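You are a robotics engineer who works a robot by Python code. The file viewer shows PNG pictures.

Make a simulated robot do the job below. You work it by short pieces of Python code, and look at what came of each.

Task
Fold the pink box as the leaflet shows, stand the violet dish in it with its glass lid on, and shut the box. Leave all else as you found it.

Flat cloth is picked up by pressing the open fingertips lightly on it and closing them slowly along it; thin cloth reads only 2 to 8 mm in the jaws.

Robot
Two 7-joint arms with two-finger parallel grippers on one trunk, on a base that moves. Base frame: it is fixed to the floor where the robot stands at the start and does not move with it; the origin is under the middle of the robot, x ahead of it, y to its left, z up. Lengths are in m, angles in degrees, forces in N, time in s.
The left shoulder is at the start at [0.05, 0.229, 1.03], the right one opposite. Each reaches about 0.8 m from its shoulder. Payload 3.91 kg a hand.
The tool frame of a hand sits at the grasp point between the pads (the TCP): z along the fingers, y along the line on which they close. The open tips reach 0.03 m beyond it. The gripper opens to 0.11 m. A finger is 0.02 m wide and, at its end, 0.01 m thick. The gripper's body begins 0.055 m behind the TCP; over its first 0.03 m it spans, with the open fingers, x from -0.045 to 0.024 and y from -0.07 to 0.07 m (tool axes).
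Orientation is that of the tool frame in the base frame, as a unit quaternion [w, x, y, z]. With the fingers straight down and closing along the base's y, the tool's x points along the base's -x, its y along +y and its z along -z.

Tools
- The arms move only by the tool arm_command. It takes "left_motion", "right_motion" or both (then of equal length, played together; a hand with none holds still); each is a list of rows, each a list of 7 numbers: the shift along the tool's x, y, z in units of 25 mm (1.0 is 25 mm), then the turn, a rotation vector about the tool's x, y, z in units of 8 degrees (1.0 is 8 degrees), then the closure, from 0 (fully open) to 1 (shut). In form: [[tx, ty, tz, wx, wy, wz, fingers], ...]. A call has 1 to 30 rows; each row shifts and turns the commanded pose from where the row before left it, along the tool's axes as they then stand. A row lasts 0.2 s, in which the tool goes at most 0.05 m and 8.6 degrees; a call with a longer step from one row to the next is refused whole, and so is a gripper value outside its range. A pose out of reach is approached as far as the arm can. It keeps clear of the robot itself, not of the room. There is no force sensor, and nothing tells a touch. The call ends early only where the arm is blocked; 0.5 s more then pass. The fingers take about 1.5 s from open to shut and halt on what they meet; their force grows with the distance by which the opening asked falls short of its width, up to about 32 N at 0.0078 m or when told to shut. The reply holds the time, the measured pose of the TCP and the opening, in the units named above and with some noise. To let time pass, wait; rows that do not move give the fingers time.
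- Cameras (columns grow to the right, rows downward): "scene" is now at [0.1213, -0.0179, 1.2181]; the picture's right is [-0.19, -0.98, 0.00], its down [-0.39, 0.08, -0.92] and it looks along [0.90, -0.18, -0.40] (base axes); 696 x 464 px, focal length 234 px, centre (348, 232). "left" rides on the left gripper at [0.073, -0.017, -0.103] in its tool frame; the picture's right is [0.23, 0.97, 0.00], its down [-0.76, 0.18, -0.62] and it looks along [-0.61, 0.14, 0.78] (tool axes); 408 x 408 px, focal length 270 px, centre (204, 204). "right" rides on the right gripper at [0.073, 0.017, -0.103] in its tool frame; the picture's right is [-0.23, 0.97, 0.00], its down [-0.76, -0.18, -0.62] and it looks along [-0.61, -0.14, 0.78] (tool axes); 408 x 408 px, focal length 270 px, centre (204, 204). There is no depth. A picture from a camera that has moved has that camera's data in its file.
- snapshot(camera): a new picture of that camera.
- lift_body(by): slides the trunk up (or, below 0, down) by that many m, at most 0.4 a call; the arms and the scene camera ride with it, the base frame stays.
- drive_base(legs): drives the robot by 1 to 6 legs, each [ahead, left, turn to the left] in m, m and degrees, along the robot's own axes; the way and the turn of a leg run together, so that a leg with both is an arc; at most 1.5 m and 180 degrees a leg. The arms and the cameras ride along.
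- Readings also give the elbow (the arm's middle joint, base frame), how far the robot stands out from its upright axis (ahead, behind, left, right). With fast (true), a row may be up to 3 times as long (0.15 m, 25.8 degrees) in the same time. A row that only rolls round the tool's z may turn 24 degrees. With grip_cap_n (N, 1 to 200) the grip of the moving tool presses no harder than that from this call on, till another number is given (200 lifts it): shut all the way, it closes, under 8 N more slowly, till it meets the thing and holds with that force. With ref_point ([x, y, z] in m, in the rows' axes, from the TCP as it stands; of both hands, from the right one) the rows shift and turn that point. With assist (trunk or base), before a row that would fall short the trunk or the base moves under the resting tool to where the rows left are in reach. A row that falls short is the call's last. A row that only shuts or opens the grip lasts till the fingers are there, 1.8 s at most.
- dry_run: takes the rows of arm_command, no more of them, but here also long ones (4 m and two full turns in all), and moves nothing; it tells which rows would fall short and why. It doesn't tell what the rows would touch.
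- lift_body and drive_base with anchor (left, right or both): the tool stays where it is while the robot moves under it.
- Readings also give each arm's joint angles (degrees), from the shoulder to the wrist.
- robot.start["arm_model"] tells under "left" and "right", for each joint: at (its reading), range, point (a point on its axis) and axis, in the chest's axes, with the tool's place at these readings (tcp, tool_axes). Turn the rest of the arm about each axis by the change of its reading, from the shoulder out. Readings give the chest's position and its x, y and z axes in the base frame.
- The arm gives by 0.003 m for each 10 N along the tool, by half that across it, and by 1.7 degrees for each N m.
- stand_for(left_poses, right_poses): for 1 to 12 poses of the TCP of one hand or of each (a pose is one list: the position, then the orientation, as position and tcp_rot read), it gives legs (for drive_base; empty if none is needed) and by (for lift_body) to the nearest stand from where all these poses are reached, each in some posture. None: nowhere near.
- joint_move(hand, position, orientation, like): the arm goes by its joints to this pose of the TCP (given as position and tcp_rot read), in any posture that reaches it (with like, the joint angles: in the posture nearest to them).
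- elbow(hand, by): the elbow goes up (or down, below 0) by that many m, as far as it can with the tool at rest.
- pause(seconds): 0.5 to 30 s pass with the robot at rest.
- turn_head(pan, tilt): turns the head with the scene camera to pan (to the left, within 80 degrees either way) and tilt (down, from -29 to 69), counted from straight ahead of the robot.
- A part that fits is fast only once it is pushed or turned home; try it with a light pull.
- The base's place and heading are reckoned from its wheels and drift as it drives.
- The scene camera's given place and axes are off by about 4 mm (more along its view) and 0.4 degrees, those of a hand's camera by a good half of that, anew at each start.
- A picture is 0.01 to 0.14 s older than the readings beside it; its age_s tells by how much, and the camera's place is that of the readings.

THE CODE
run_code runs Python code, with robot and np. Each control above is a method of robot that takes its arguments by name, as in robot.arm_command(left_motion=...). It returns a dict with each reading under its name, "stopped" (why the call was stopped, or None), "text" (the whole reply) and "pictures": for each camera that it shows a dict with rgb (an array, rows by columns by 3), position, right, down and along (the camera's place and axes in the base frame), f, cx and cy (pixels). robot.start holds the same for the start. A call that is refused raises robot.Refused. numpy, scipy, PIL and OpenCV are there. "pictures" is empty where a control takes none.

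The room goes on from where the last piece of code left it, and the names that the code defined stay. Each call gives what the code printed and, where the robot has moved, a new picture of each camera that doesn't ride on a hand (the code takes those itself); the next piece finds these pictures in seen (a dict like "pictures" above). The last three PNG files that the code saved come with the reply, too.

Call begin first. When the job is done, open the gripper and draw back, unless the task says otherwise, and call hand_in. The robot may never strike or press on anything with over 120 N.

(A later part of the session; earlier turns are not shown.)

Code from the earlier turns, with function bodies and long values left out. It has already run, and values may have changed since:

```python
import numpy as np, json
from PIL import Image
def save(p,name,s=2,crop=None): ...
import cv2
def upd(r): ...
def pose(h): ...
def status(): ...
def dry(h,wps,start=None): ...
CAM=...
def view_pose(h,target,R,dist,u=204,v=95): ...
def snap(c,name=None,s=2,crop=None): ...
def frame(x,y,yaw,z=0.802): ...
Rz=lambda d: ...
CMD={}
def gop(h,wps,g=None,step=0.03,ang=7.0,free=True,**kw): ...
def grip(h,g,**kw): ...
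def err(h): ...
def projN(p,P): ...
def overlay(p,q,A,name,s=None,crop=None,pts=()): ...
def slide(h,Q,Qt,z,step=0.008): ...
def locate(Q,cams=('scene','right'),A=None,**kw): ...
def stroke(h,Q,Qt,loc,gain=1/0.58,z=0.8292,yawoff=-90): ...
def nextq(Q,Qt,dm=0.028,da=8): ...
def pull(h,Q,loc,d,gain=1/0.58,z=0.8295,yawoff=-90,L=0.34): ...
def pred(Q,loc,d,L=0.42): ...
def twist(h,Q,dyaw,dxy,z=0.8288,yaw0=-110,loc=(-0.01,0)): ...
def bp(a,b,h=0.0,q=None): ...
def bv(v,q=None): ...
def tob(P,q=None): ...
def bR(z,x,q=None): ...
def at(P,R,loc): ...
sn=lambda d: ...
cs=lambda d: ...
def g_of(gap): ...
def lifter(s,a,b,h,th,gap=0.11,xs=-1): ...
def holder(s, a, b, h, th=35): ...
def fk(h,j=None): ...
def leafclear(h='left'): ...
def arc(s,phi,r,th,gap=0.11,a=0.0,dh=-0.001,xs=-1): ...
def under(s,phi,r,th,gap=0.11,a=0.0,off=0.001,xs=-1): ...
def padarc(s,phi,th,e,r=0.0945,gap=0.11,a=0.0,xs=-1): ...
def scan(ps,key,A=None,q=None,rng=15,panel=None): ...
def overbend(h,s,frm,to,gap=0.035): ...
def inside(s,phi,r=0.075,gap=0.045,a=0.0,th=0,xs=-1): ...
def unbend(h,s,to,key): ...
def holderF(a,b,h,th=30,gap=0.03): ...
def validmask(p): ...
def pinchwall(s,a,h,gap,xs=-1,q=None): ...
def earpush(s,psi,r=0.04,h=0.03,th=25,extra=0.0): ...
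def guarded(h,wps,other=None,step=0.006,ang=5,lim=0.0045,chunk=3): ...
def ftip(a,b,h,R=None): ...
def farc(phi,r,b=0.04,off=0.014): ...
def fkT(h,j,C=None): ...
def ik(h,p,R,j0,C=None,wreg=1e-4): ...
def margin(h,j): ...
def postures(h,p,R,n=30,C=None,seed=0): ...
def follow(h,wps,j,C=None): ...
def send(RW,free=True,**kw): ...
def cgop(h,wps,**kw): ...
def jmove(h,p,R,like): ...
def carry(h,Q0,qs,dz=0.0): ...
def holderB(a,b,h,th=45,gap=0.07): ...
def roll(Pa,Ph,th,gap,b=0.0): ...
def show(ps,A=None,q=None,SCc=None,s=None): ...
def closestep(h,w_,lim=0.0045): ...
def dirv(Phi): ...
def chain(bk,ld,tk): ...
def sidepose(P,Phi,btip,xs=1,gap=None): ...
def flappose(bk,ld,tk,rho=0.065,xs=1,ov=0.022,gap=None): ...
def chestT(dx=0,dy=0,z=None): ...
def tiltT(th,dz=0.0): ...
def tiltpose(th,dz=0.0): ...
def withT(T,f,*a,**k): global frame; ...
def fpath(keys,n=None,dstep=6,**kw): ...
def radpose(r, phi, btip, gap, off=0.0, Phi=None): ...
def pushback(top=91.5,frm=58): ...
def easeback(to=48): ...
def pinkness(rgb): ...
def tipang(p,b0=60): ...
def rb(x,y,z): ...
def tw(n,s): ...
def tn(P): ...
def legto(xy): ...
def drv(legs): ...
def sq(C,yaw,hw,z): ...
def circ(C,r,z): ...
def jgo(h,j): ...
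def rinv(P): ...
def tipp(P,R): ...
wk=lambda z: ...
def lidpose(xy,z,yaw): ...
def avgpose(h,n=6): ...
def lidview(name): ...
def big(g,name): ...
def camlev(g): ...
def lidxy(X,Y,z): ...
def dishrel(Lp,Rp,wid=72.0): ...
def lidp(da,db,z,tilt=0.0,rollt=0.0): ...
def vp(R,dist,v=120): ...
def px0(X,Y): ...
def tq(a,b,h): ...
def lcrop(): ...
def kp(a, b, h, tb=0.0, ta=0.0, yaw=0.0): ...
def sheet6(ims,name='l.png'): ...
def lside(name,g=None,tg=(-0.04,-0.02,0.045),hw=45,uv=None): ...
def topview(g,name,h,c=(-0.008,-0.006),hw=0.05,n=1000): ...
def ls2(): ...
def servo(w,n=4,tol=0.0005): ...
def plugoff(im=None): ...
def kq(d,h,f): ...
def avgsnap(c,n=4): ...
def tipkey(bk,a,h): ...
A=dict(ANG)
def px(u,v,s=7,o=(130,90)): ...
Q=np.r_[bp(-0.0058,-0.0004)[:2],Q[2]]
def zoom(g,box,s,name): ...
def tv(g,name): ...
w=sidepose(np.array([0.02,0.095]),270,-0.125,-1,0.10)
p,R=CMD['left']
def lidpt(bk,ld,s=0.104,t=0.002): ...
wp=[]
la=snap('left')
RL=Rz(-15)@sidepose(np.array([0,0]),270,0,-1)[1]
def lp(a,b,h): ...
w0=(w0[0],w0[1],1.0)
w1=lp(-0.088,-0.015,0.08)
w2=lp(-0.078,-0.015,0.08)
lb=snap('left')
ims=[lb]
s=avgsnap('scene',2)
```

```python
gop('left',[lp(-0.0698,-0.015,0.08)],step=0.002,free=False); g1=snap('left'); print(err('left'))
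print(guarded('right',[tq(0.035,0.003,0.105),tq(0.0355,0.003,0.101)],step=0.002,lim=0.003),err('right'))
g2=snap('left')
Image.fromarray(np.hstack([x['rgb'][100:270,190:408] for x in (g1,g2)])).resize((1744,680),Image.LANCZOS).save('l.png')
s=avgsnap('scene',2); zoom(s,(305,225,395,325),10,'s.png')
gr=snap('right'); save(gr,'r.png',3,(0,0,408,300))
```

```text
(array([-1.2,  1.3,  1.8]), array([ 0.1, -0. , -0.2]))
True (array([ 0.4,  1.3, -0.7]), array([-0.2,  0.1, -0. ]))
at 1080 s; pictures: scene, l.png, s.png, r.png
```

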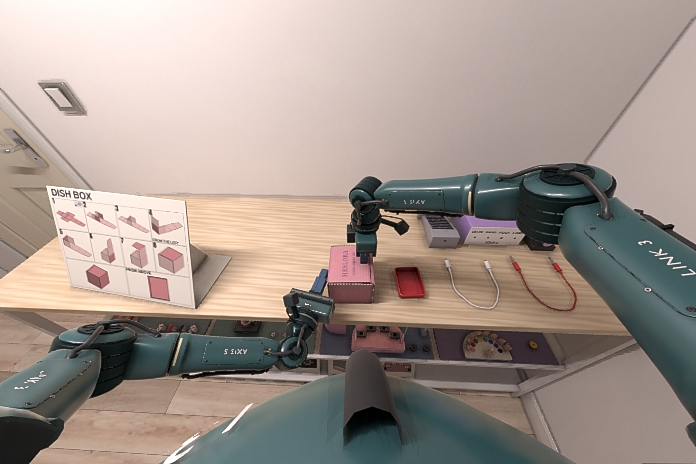

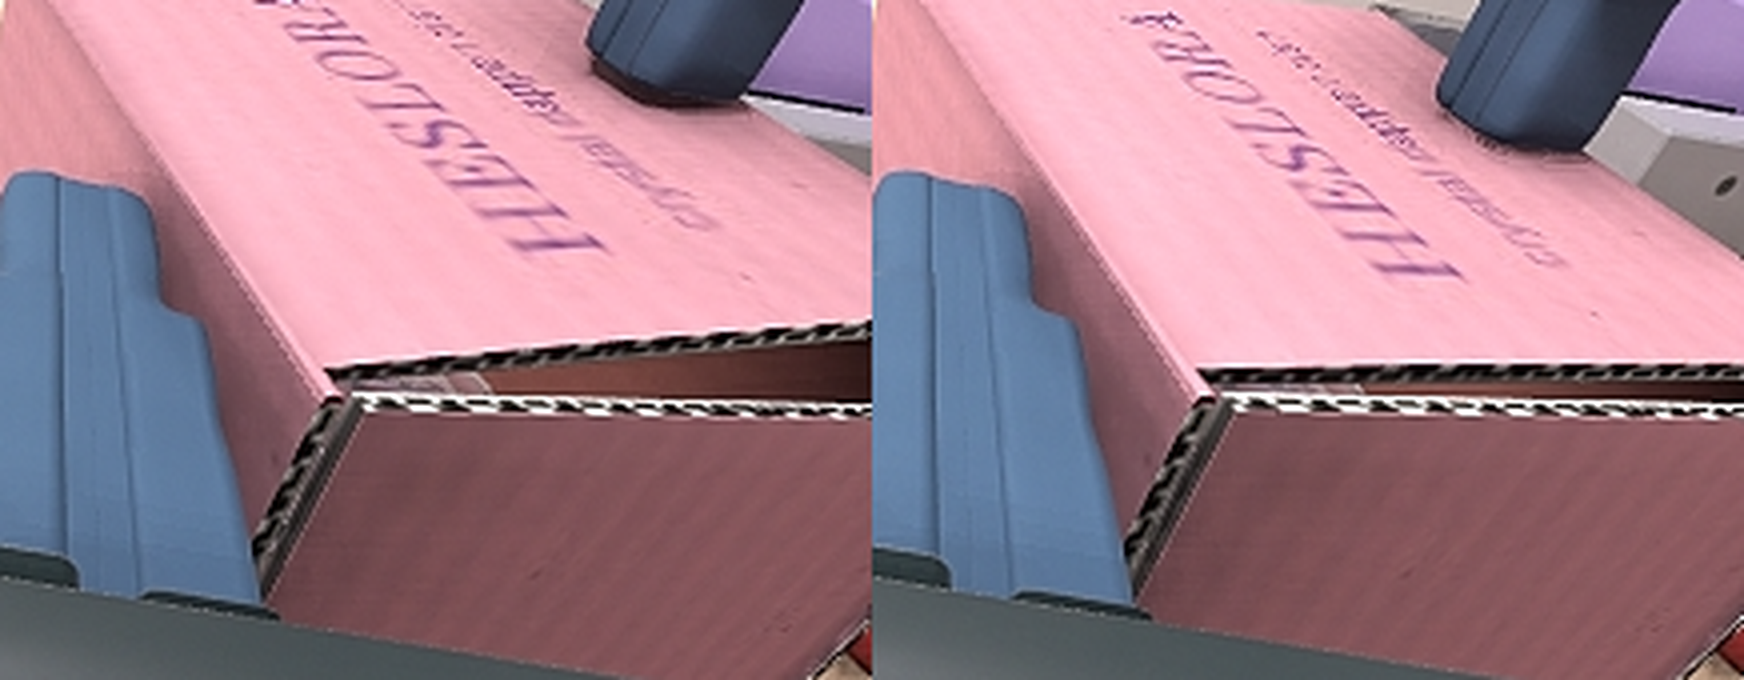

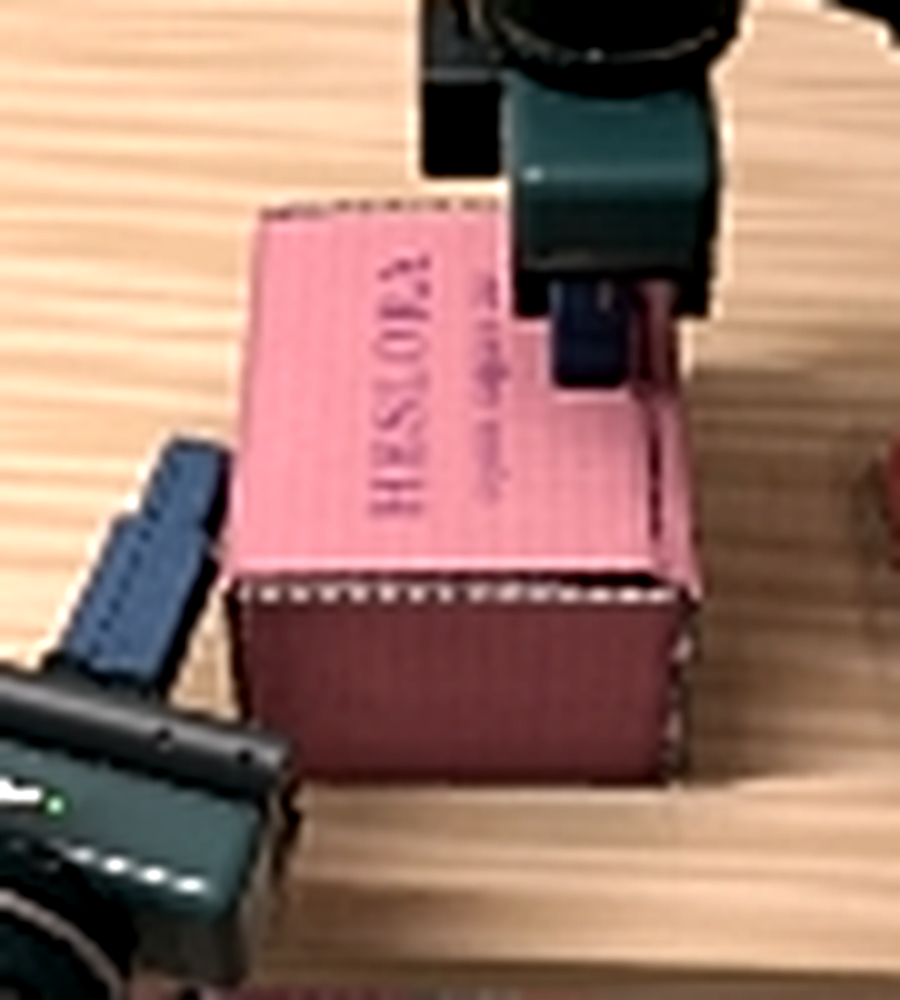

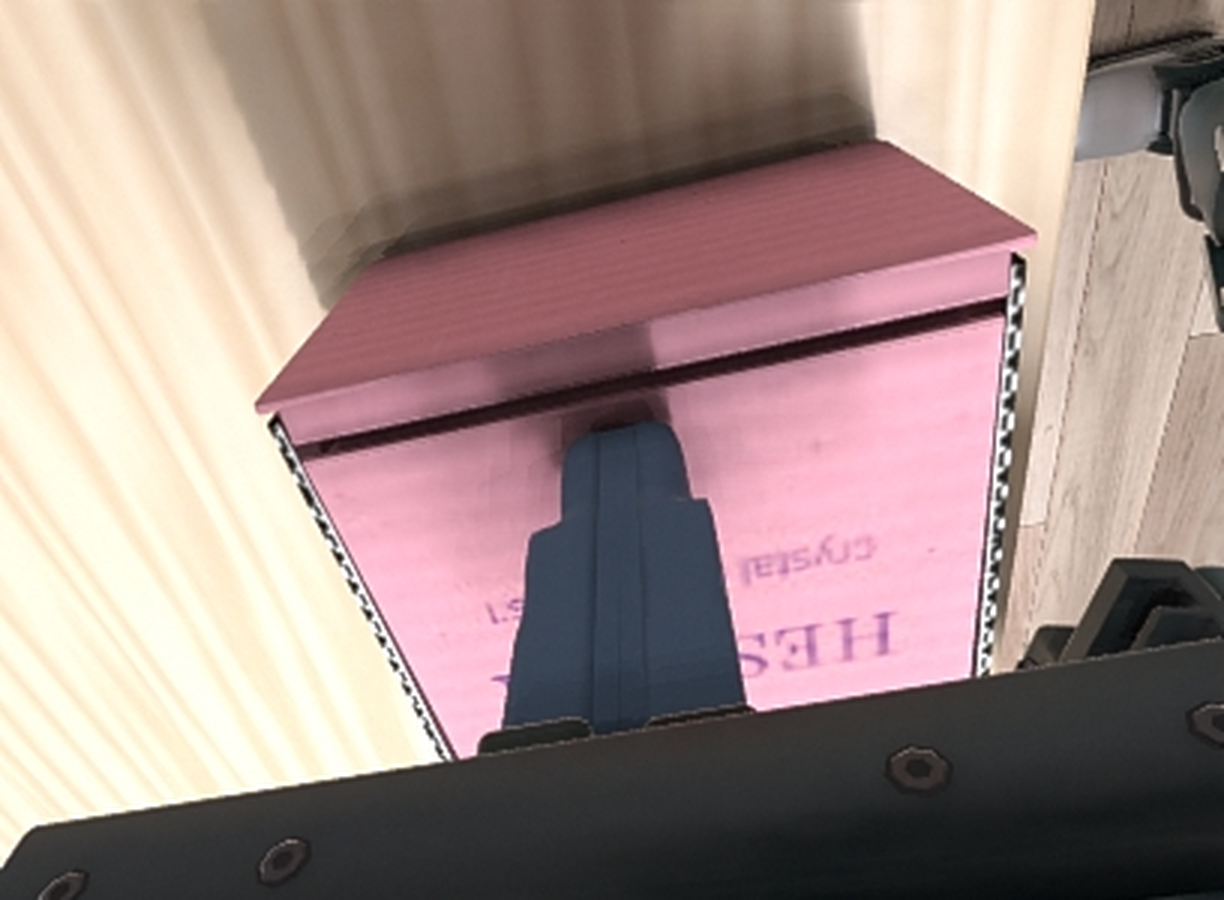

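```python
ims=[g2]
for h in (0.0985,0.0965,0.095,0.0935,0.092):
    gop('right',[tq(0.0355,0.003,h)],step=0.002,free=False)
    e=err('right'); print(h,e,np.round(tob(pose('right')[0])[2]-0.03,4))
    ims.append(snap('left'))
    if e[0][2]>2.0: break
while len(ims)%3: ims.append(ims[-1])
ar=[x['rgb'][110:230,270:408] for x in ims]
im=np.vstack([np.hstack(ar[i:i+3]) for i in range(0,len(ar),3)])
Image.fromarray(im).resize((im.shape[1]*4,im.shape[0]*4),Image.LANCZOS).save('l.png')
s=avgsnap('scene',2); zoom(s,(305,225,395,325),10,'s.png')
gr=snap('right'); save(gr,'r.png',3,(0,0,408,300))
```

```text
0.0985 (array([0. , 0.9, 0.4]), array([-0.2,  0.1, -0. ])) 0.0989
0.0965 (array([ 0. ,  1. , -0.3]), array([-0.2,  0.1, -0. ])) 0.0962
0.095 (array([0. , 0.9, 1. ]), array([-0.3, -0. , -0. ])) 0.096
0.0935 (array([0. , 0.9, 2.4]), array([-0.3, -0. , -0. ])) 0.0959
at 1082 s; pictures: scene, l.png, s.png, r.png
```

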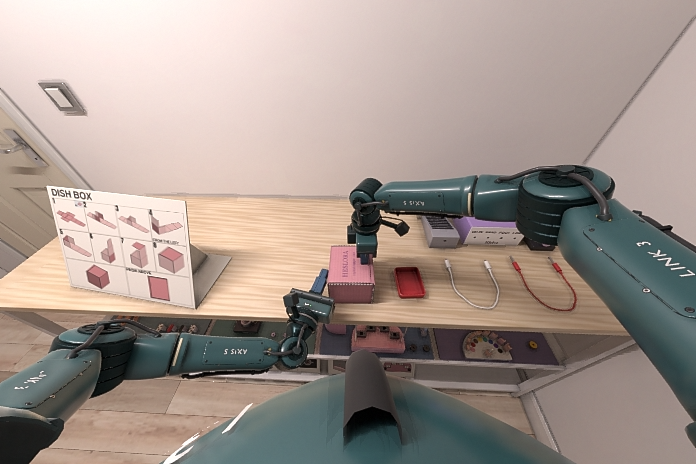

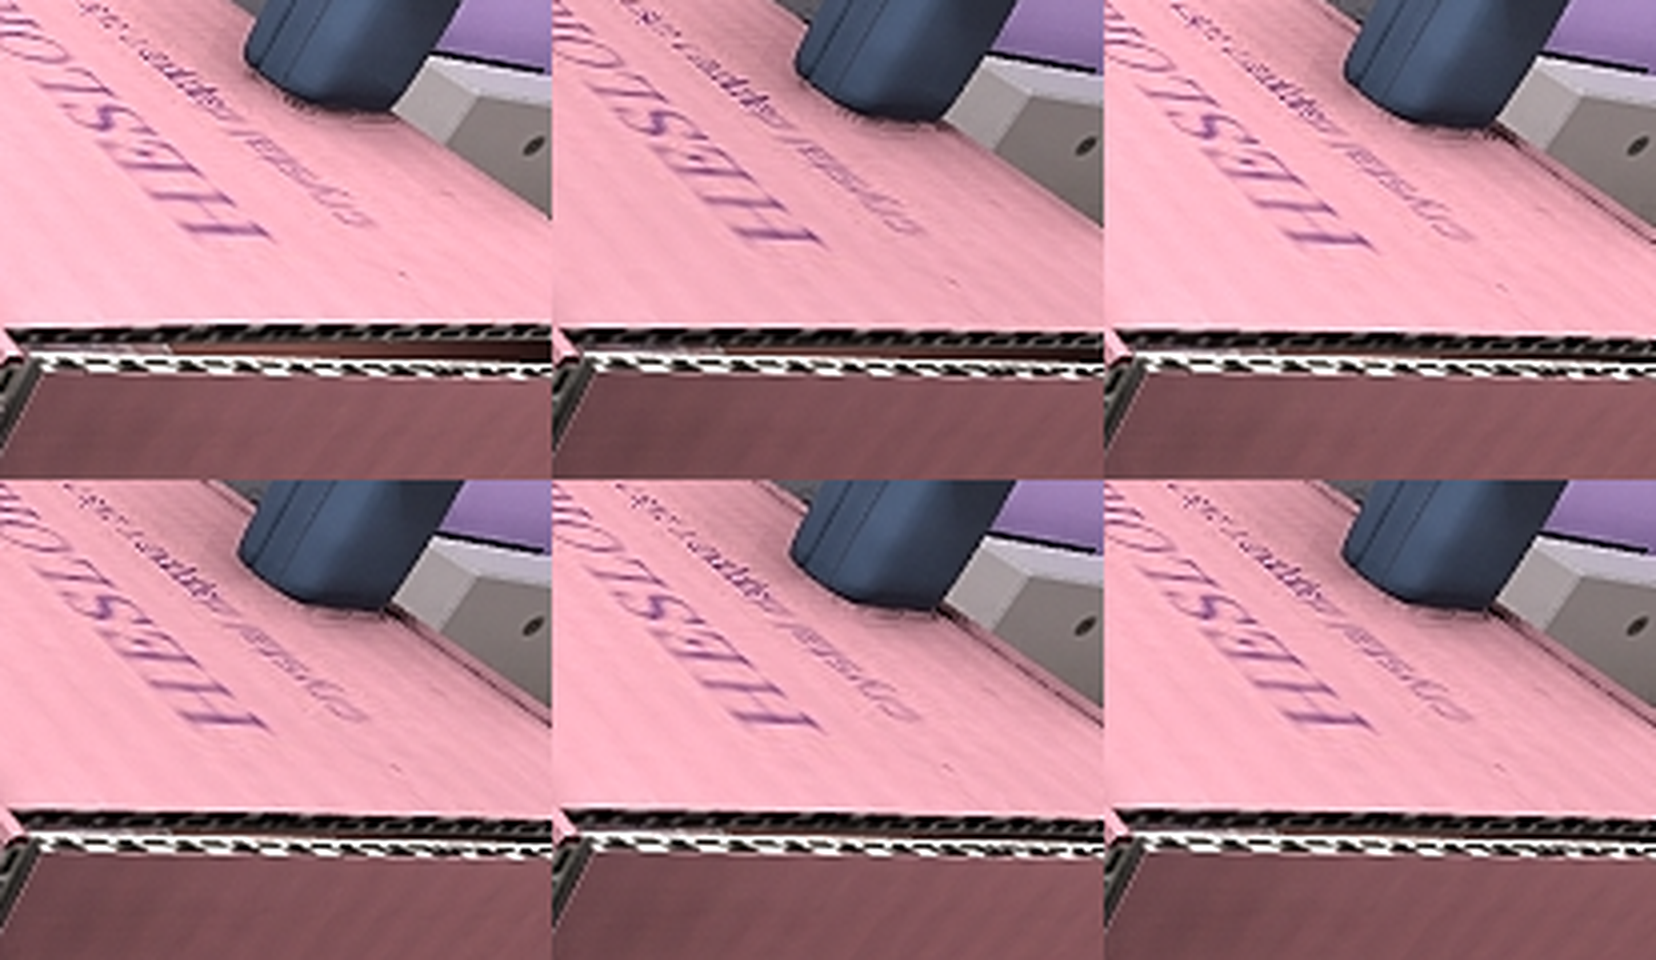

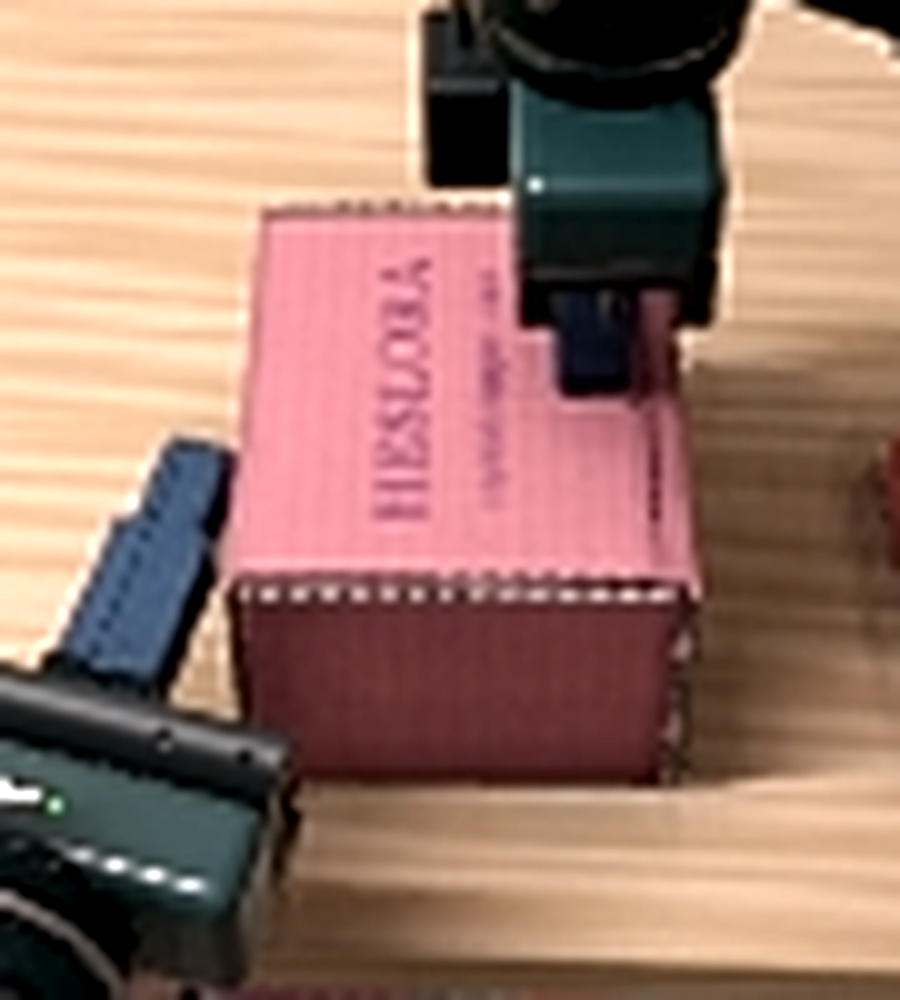

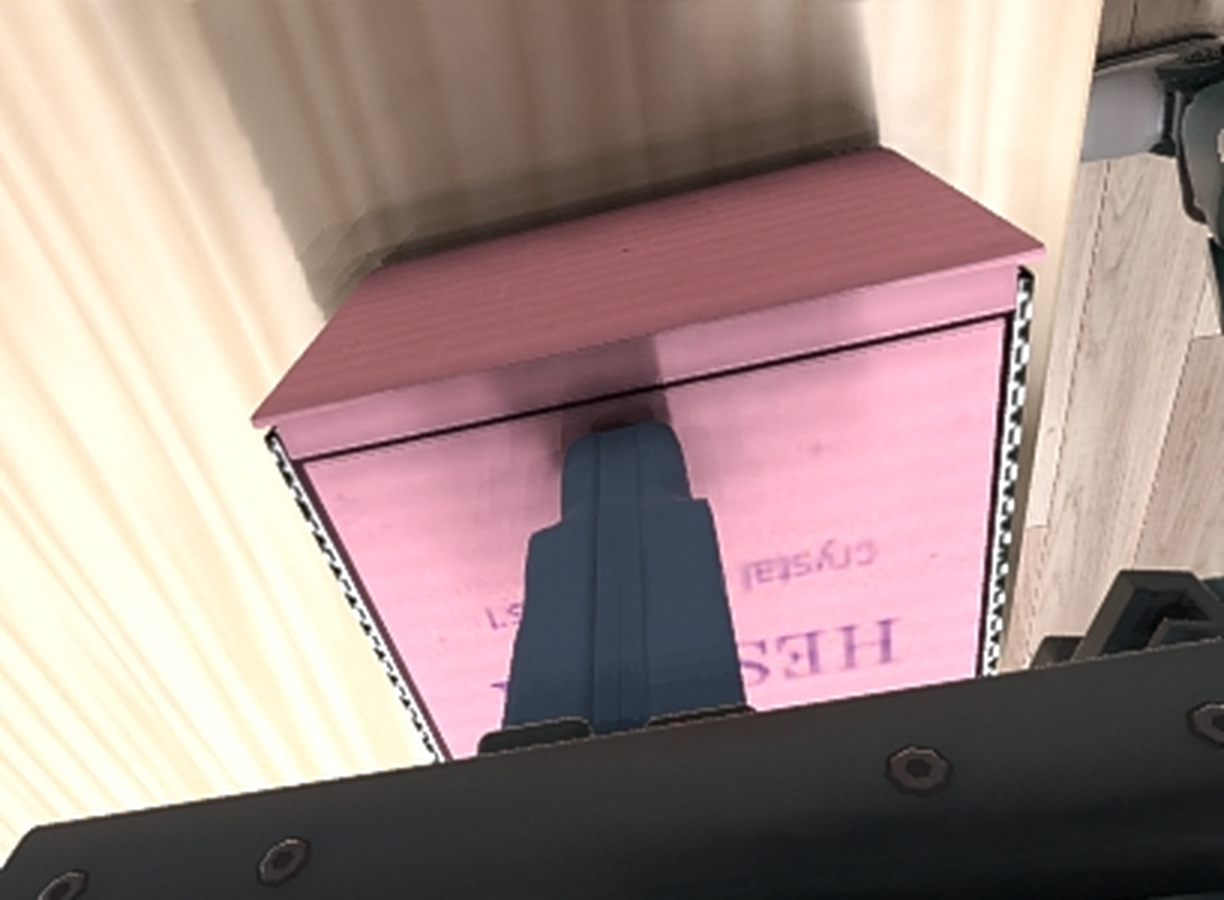

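```python
upd(robot.pause(seconds=30))
g1=snap('left')
gop('left',[lp(-0.08,-0.015,0.08)],step=0.003,free=False)
g2=snap('left')
cgop('left',[lp(-0.10,-0.10,0.09)],step=0.015)
RV=Rz(25)@sidepose(np.array([0,0]),180,0,-1)[1]
c=CAM['left']; print(c)
pv=view_pose('left',bp(0.0,-0.066,0.096),RV,0.16,204,110)
print(np.round(tob(pv),3),np.round(tob(pv+RV@c['pos']),3),np.round(tob(pv+RV@np.array([0,0,0.03])),3))
print(dry('left',[(pv,RV)]))
Image.fromarray(np.hstack([x['rgb'][100:270,190:408] for x in (g1,g2)])).resize((1744,680),Image.LANCZOS).save('l.png')
```

```text
{'pos': array([ 0.073, -0.017, -0.103]), 'right': array([0.227, 0.974, 0.   ]), 'down': array([-0.762 ,  0.1775, -0.623 ]), 'along': array([-0.607,  0.141,  0.782])}
[ 0.04  -0.1    0.101] [ 0.017 -0.225  0.084] [ 0.027 -0.073  0.101]
every row is in reach
at 1115 s; pictures: scene, l.png
```

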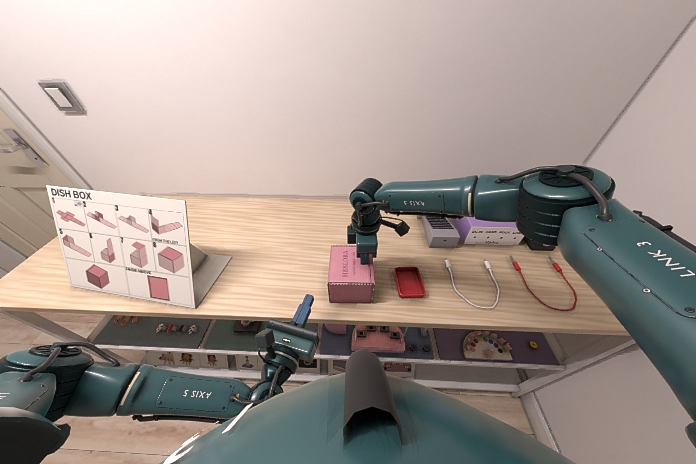

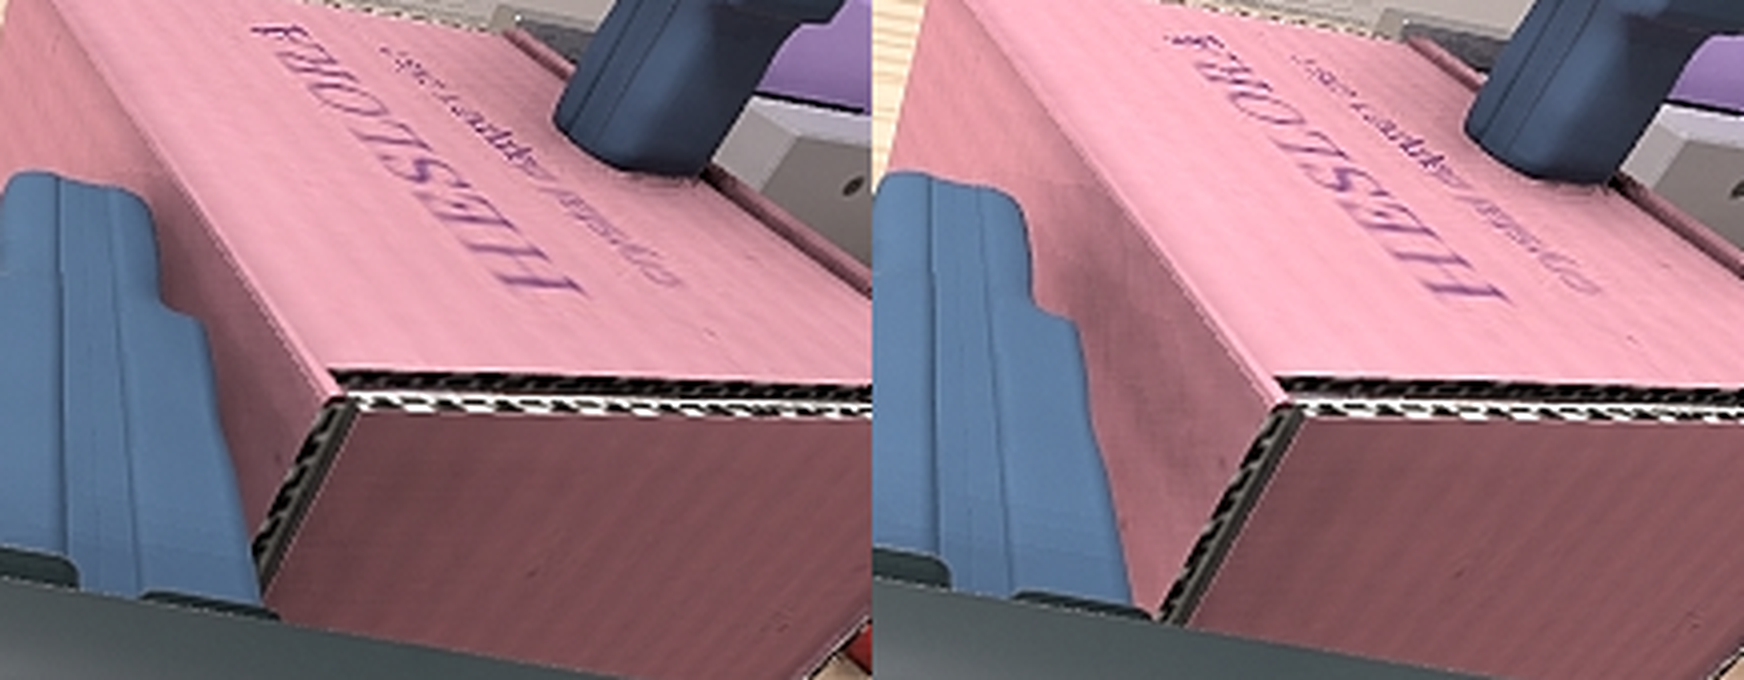

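```python
pv=view_pose('left',bp(0.0,-0.066,0.112),RV,0.19,204,110)
print(np.round(tob(pv),3),np.round(tob(pv+RV@c['pos']),3),np.round(tob(pv+RV@np.array([0,0,0.03])),3))
cgop('left',[(bp(-0.05,-0.16,0.12),Rz(0)@sidepose(np.array([0,0]),225,0,-1)[1]),(pv,RV,g_of(0.09))],step=0.02)
def wallview(g,name=None,b=-0.066,a=(-0.075,0.075),h=(0.07,0.115),ppm=10000):
    aa,hh=np.meshgrid(np.linspace(*a,int((a[1]-a[0])*ppm)),np.linspace(h[1],h[0],int((h[1]-h[0])*ppm)))
    T=frame(*Q); P=np.stack([aa,np.full_like(aa,b),hh],-1).reshape(-1,3)@T[:3,:3].T+T[:3,3]
    uv=(projN(g,P)-0.5).reshape(*aa.shape,2).astype(np.float32)
    im=cv2.remap(g['rgb'],uv[...,0],uv[...,1],cv2.INTER_LANCZOS4)
    if name: Image.fromarray(im).save(name)
    return im
v0=avgsnap('left',4); save(v0,'l.png',2.5); wallview(v0,'side.png'); print(tob(v0['position']))
```

```text
[ 0.043 -0.13   0.115] [ 0.02  -0.254  0.098] [ 0.03  -0.103  0.115]
[ 0.0207 -0.2512  0.0928]
at 1119 s; pictures: scene, l.png, side.png
```

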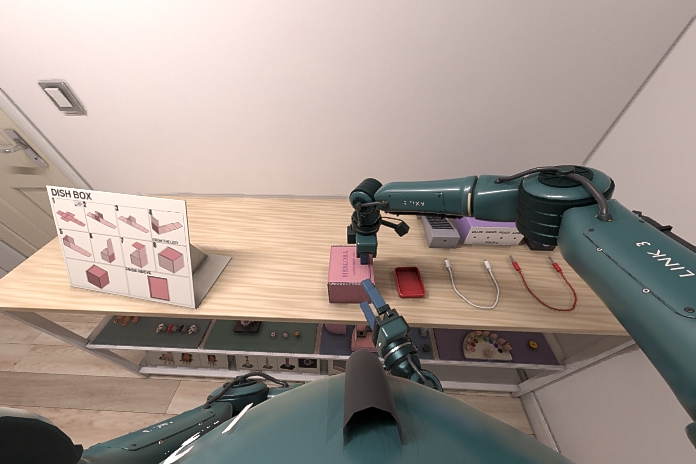

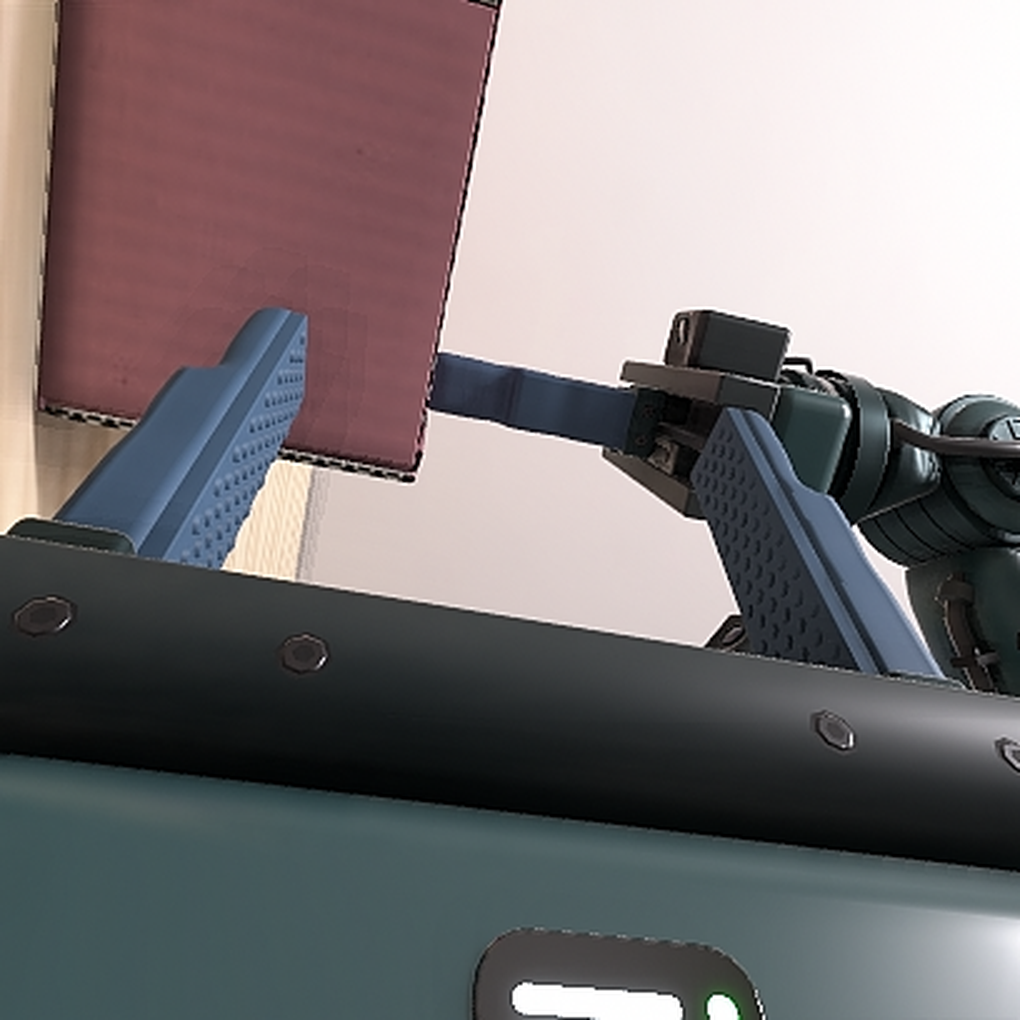

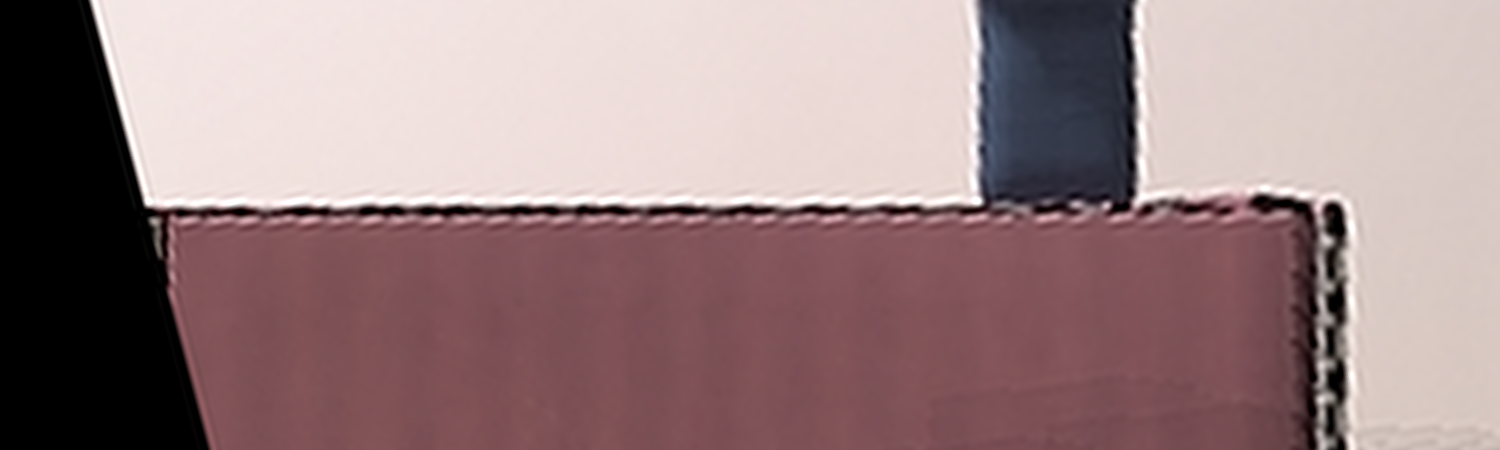

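```python
print(err('right'))
gop('right',[tq(0.0355,0.003,0.099)],step=0.001,free=False)
v1=avgsnap('left',2)
gop('right',[tq(0.0355,0.003,0.115)],step=0.003,free=False)
v2=avgsnap('left',2)
upd(robot.pause(seconds=10))
v3=avgsnap('left',2)
Image.fromarray(np.vstack([wallview(v,h=(0.08,0.11)) for v in (v0,v1,v2,v3)])).save('side.png')
gr=snap('right'); save(gr,'r.png',3,(0,0,408,300))
```

```text
(array([-0.5,  0.5,  0.9]), array([-0.2, -0. , -0. ]))
at 1132 s; pictures: scene, side.png, r.png
```

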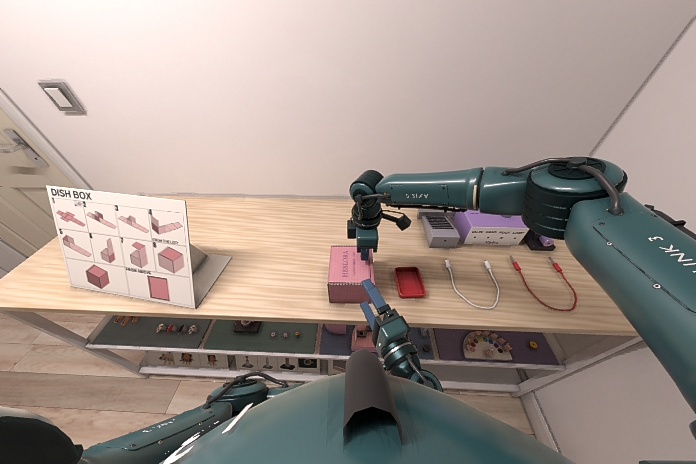

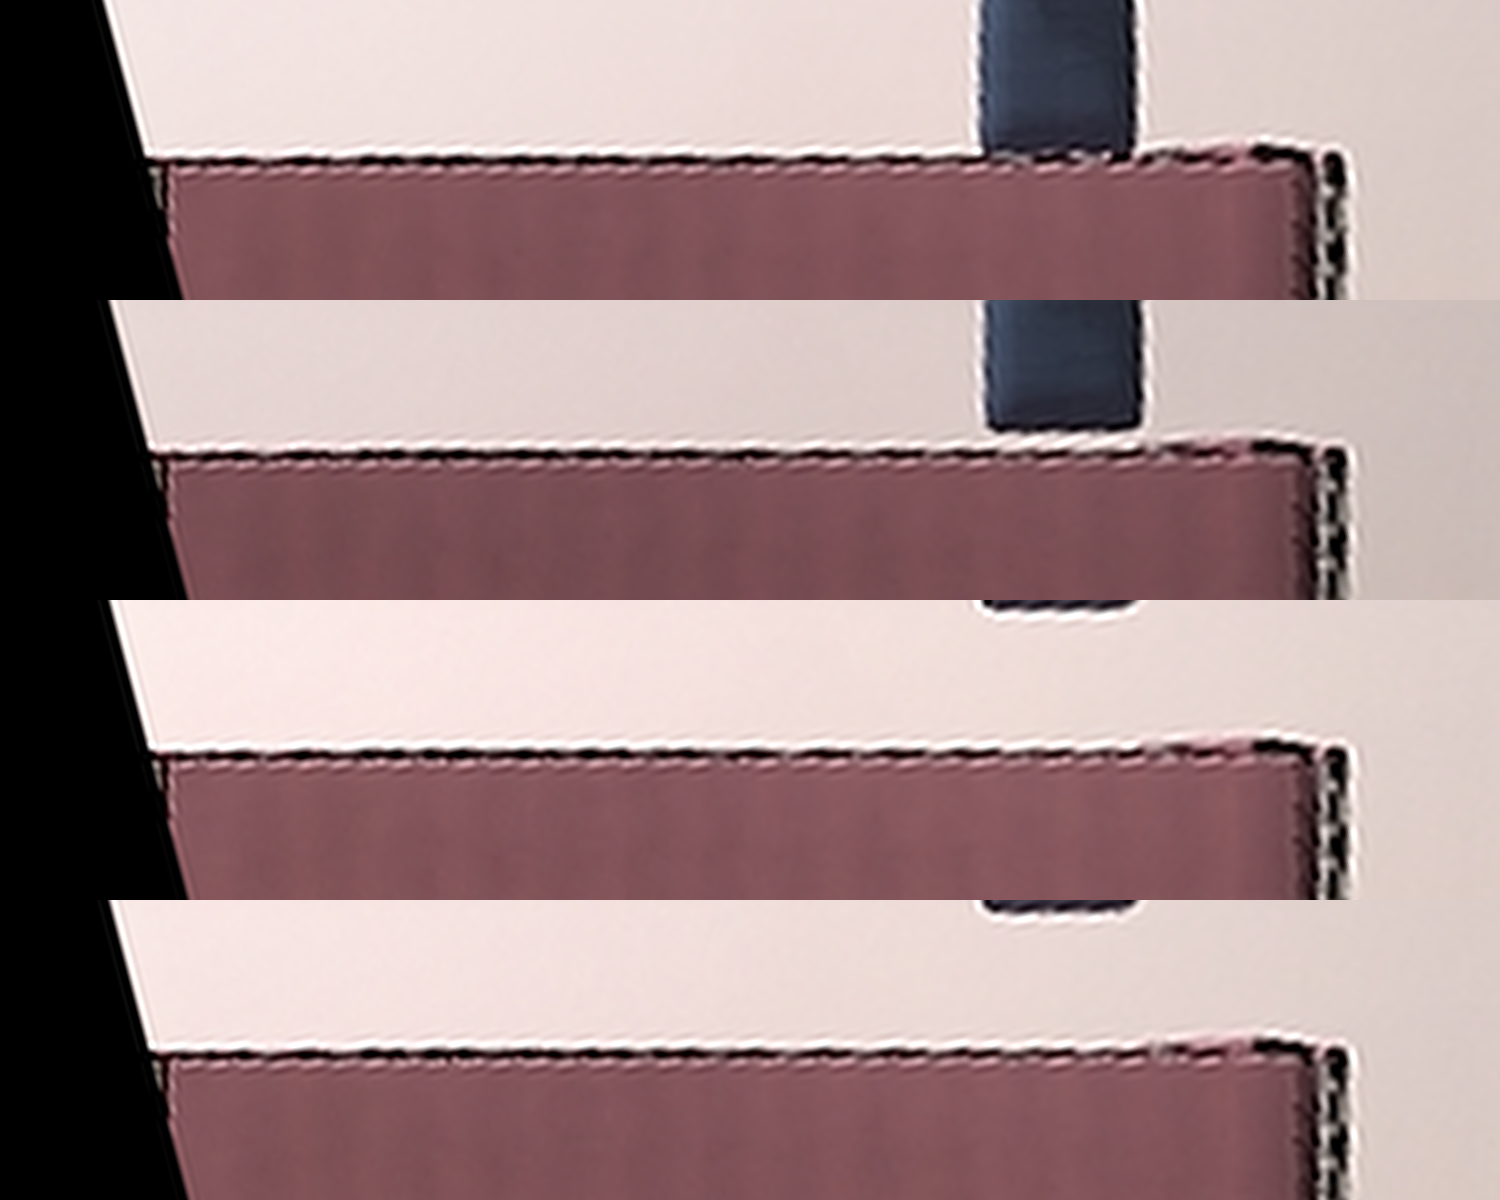

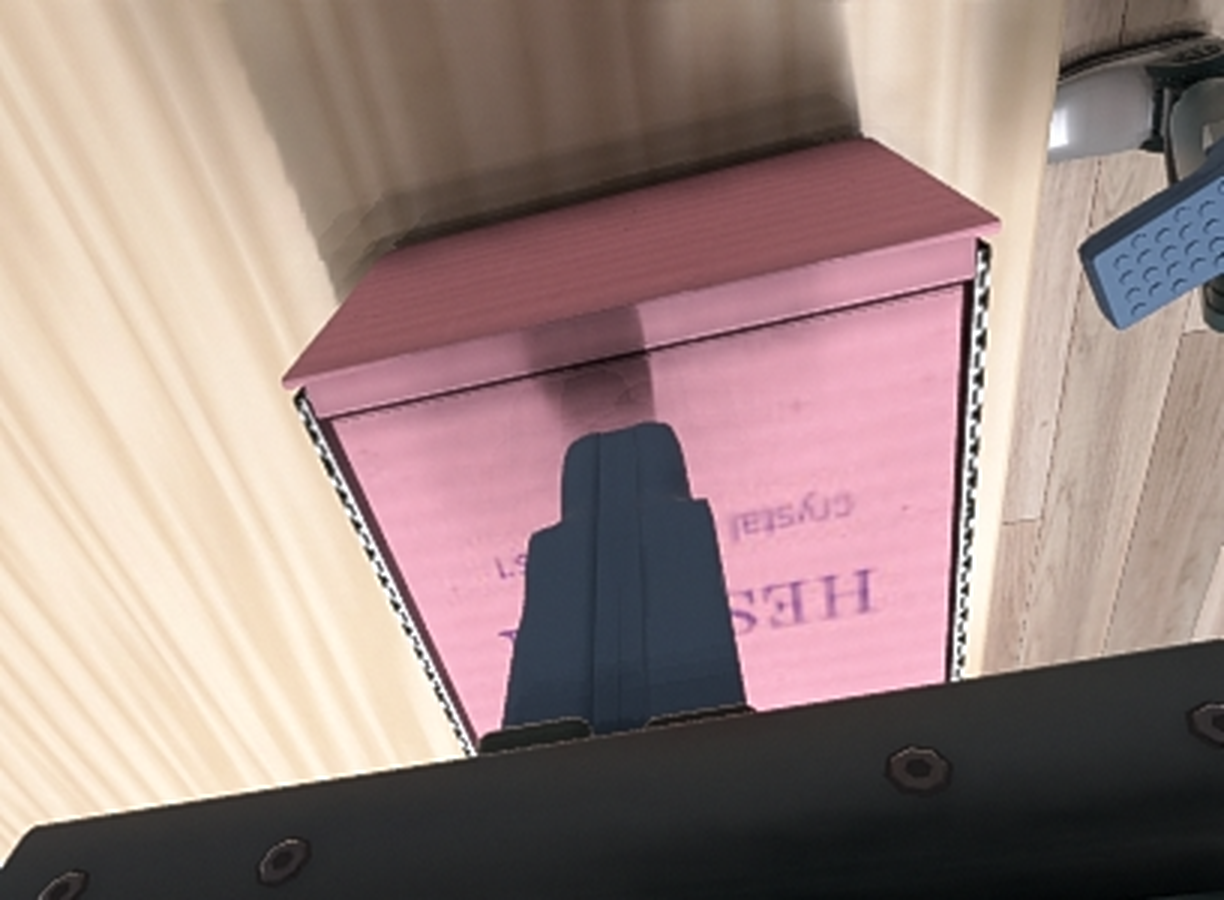

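```python
vs=[v3]
gop('right',[tq(0.0355,0.0,0.099)],step=0.004,free=False)
for h in (0.095,0.093,0.0915,0.0905):
    gop('right',[tq(0.0355,0.0,h)],step=0.0015,free=False)
    e=err('right'); print(h,e,np.round(tob(pose('right')[0])[2]-0.03,4))
    if e[0][2]>3.0: break
upd(robot.pause(seconds=3)); print(err('right'),np.round(tob(pose('right')[0])[2]-0.03,4))
vs.append(avgsnap('left',2))
gop('right',[tq(0.0355,0.0,0.099)],step=0.0015,free=False)
gop('right',[tq(0.0355,0.0,0.112)],step=0.004,free=False)
vs.append(avgsnap('left',2))
Image.fromarray(np.vstack([wallview(v,h=(0.08,0.11)) for v in vs])).save('side.png')
gr=snap('right'); save(gr,'r.png',3,(0,0,408,300))
```

```text
0.095 (array([0.8, 0.8, 0.2]), array([-0.2,  0.1, -0. ])) 0.0952
0.093 (array([0.8, 0.7, 2.2]), array([-0.1,  0.1, -0. ])) 0.0952
0.0915 (array([0.7, 0.6, 3.5]), array([ 0.2, -0.1, -0. ])) 0.095
(array([0.8, 0.6, 3.5]), array([ 0.1, -0.1, -0. ])) 0.095
at 1141 s; pictures: scene, side.png, r.png
```

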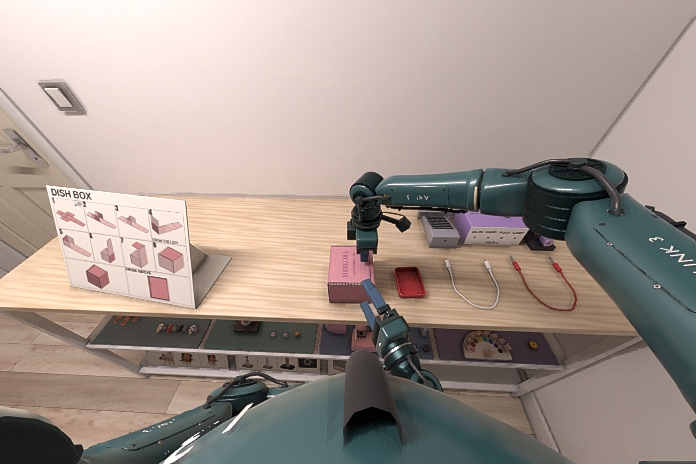

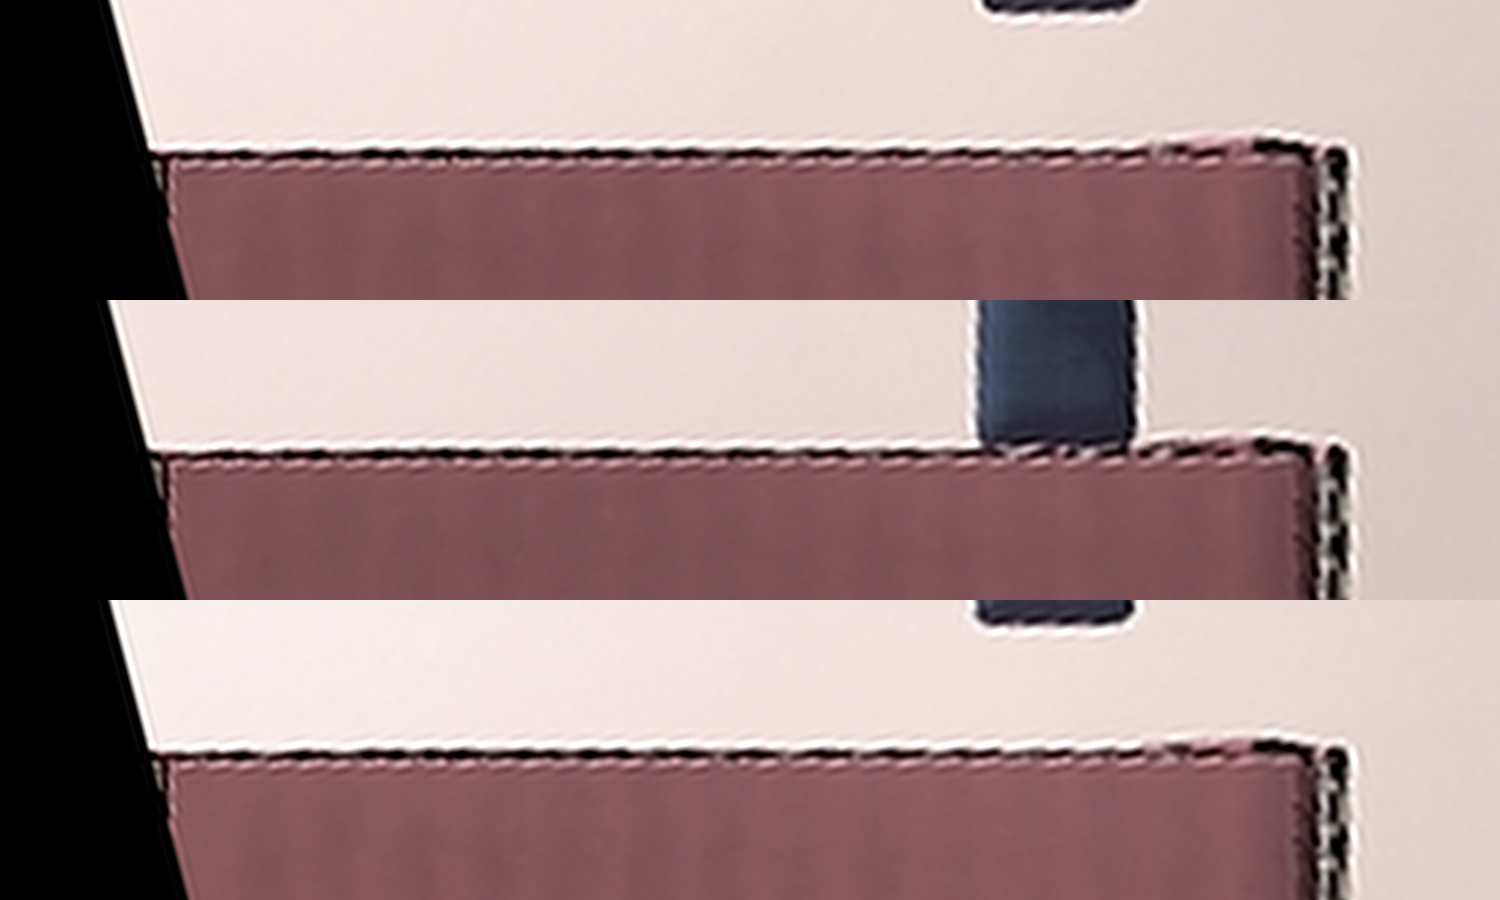

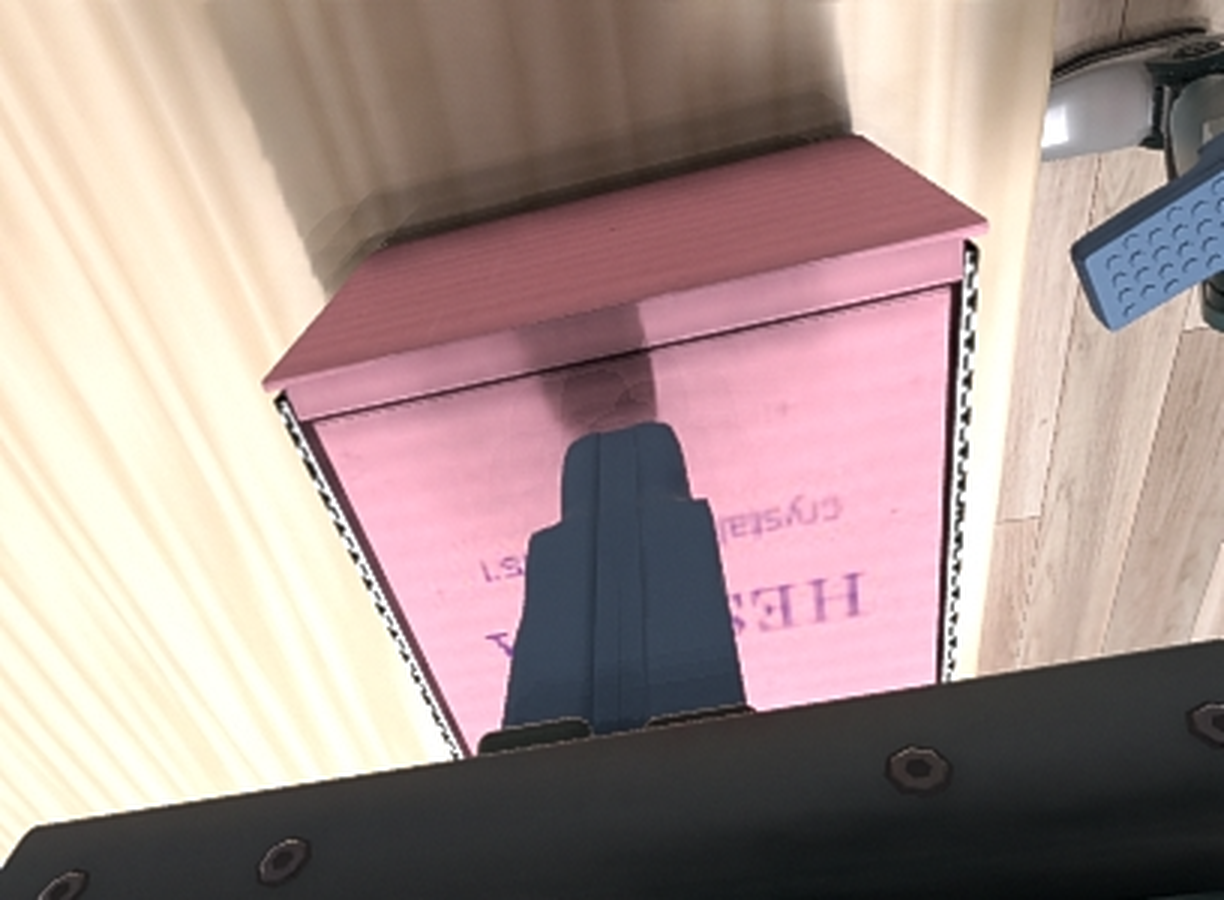

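```python
cgop('right',[tq(0.0355,0.0,0.16),tq(0.06,0.0,0.20)],step=0.02)
RV2=Rz(15)@sidepose(np.array([0,0]),180,0,-1)[1]
campos=bp(0.054,-0.066-0.105,0.098)
pv2=campos-RV2@c['pos']
tip=tob(pv2+RV2@np.array([0,0,0.03])); print(np.round(tob(pv2),3),np.round(tip,3))
w1=(pv2+bv((0,-0.06,0)),RV2,g_of(0.03)); print(dry('left',[w1,(pv2,RV2)]))
```

```text
[ 0.098 -0.053  0.115] [ 0.09  -0.024  0.115]
every row is in reach
at 1143 s; pictures: scene
```

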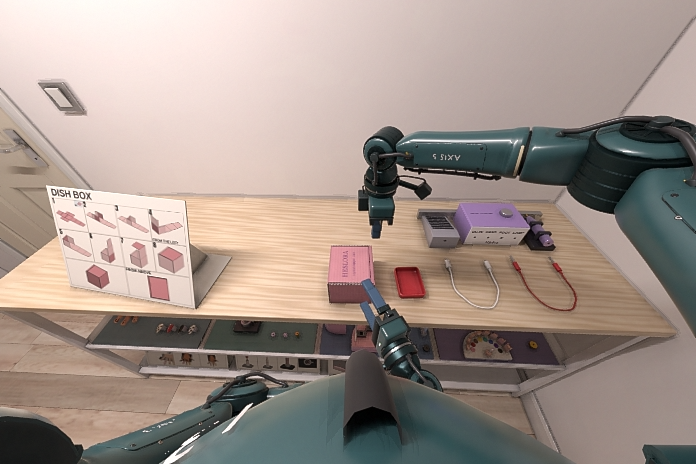

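```python
cgop('left',[w1],step=0.015); cgop('left',[(pv2,RV2)],step=0.012)
v5=avgsnap('left',4); save(v5,'l.png',2.5); print(tob(v5['position']))
wallview(v5,'side.png',a=(0.025,0.07),h=(0.075,0.105),ppm=30000)
```

```text
[ 0.0545 -0.1676  0.0969]
at 1146 s; pictures: scene, l.png, side.png
```

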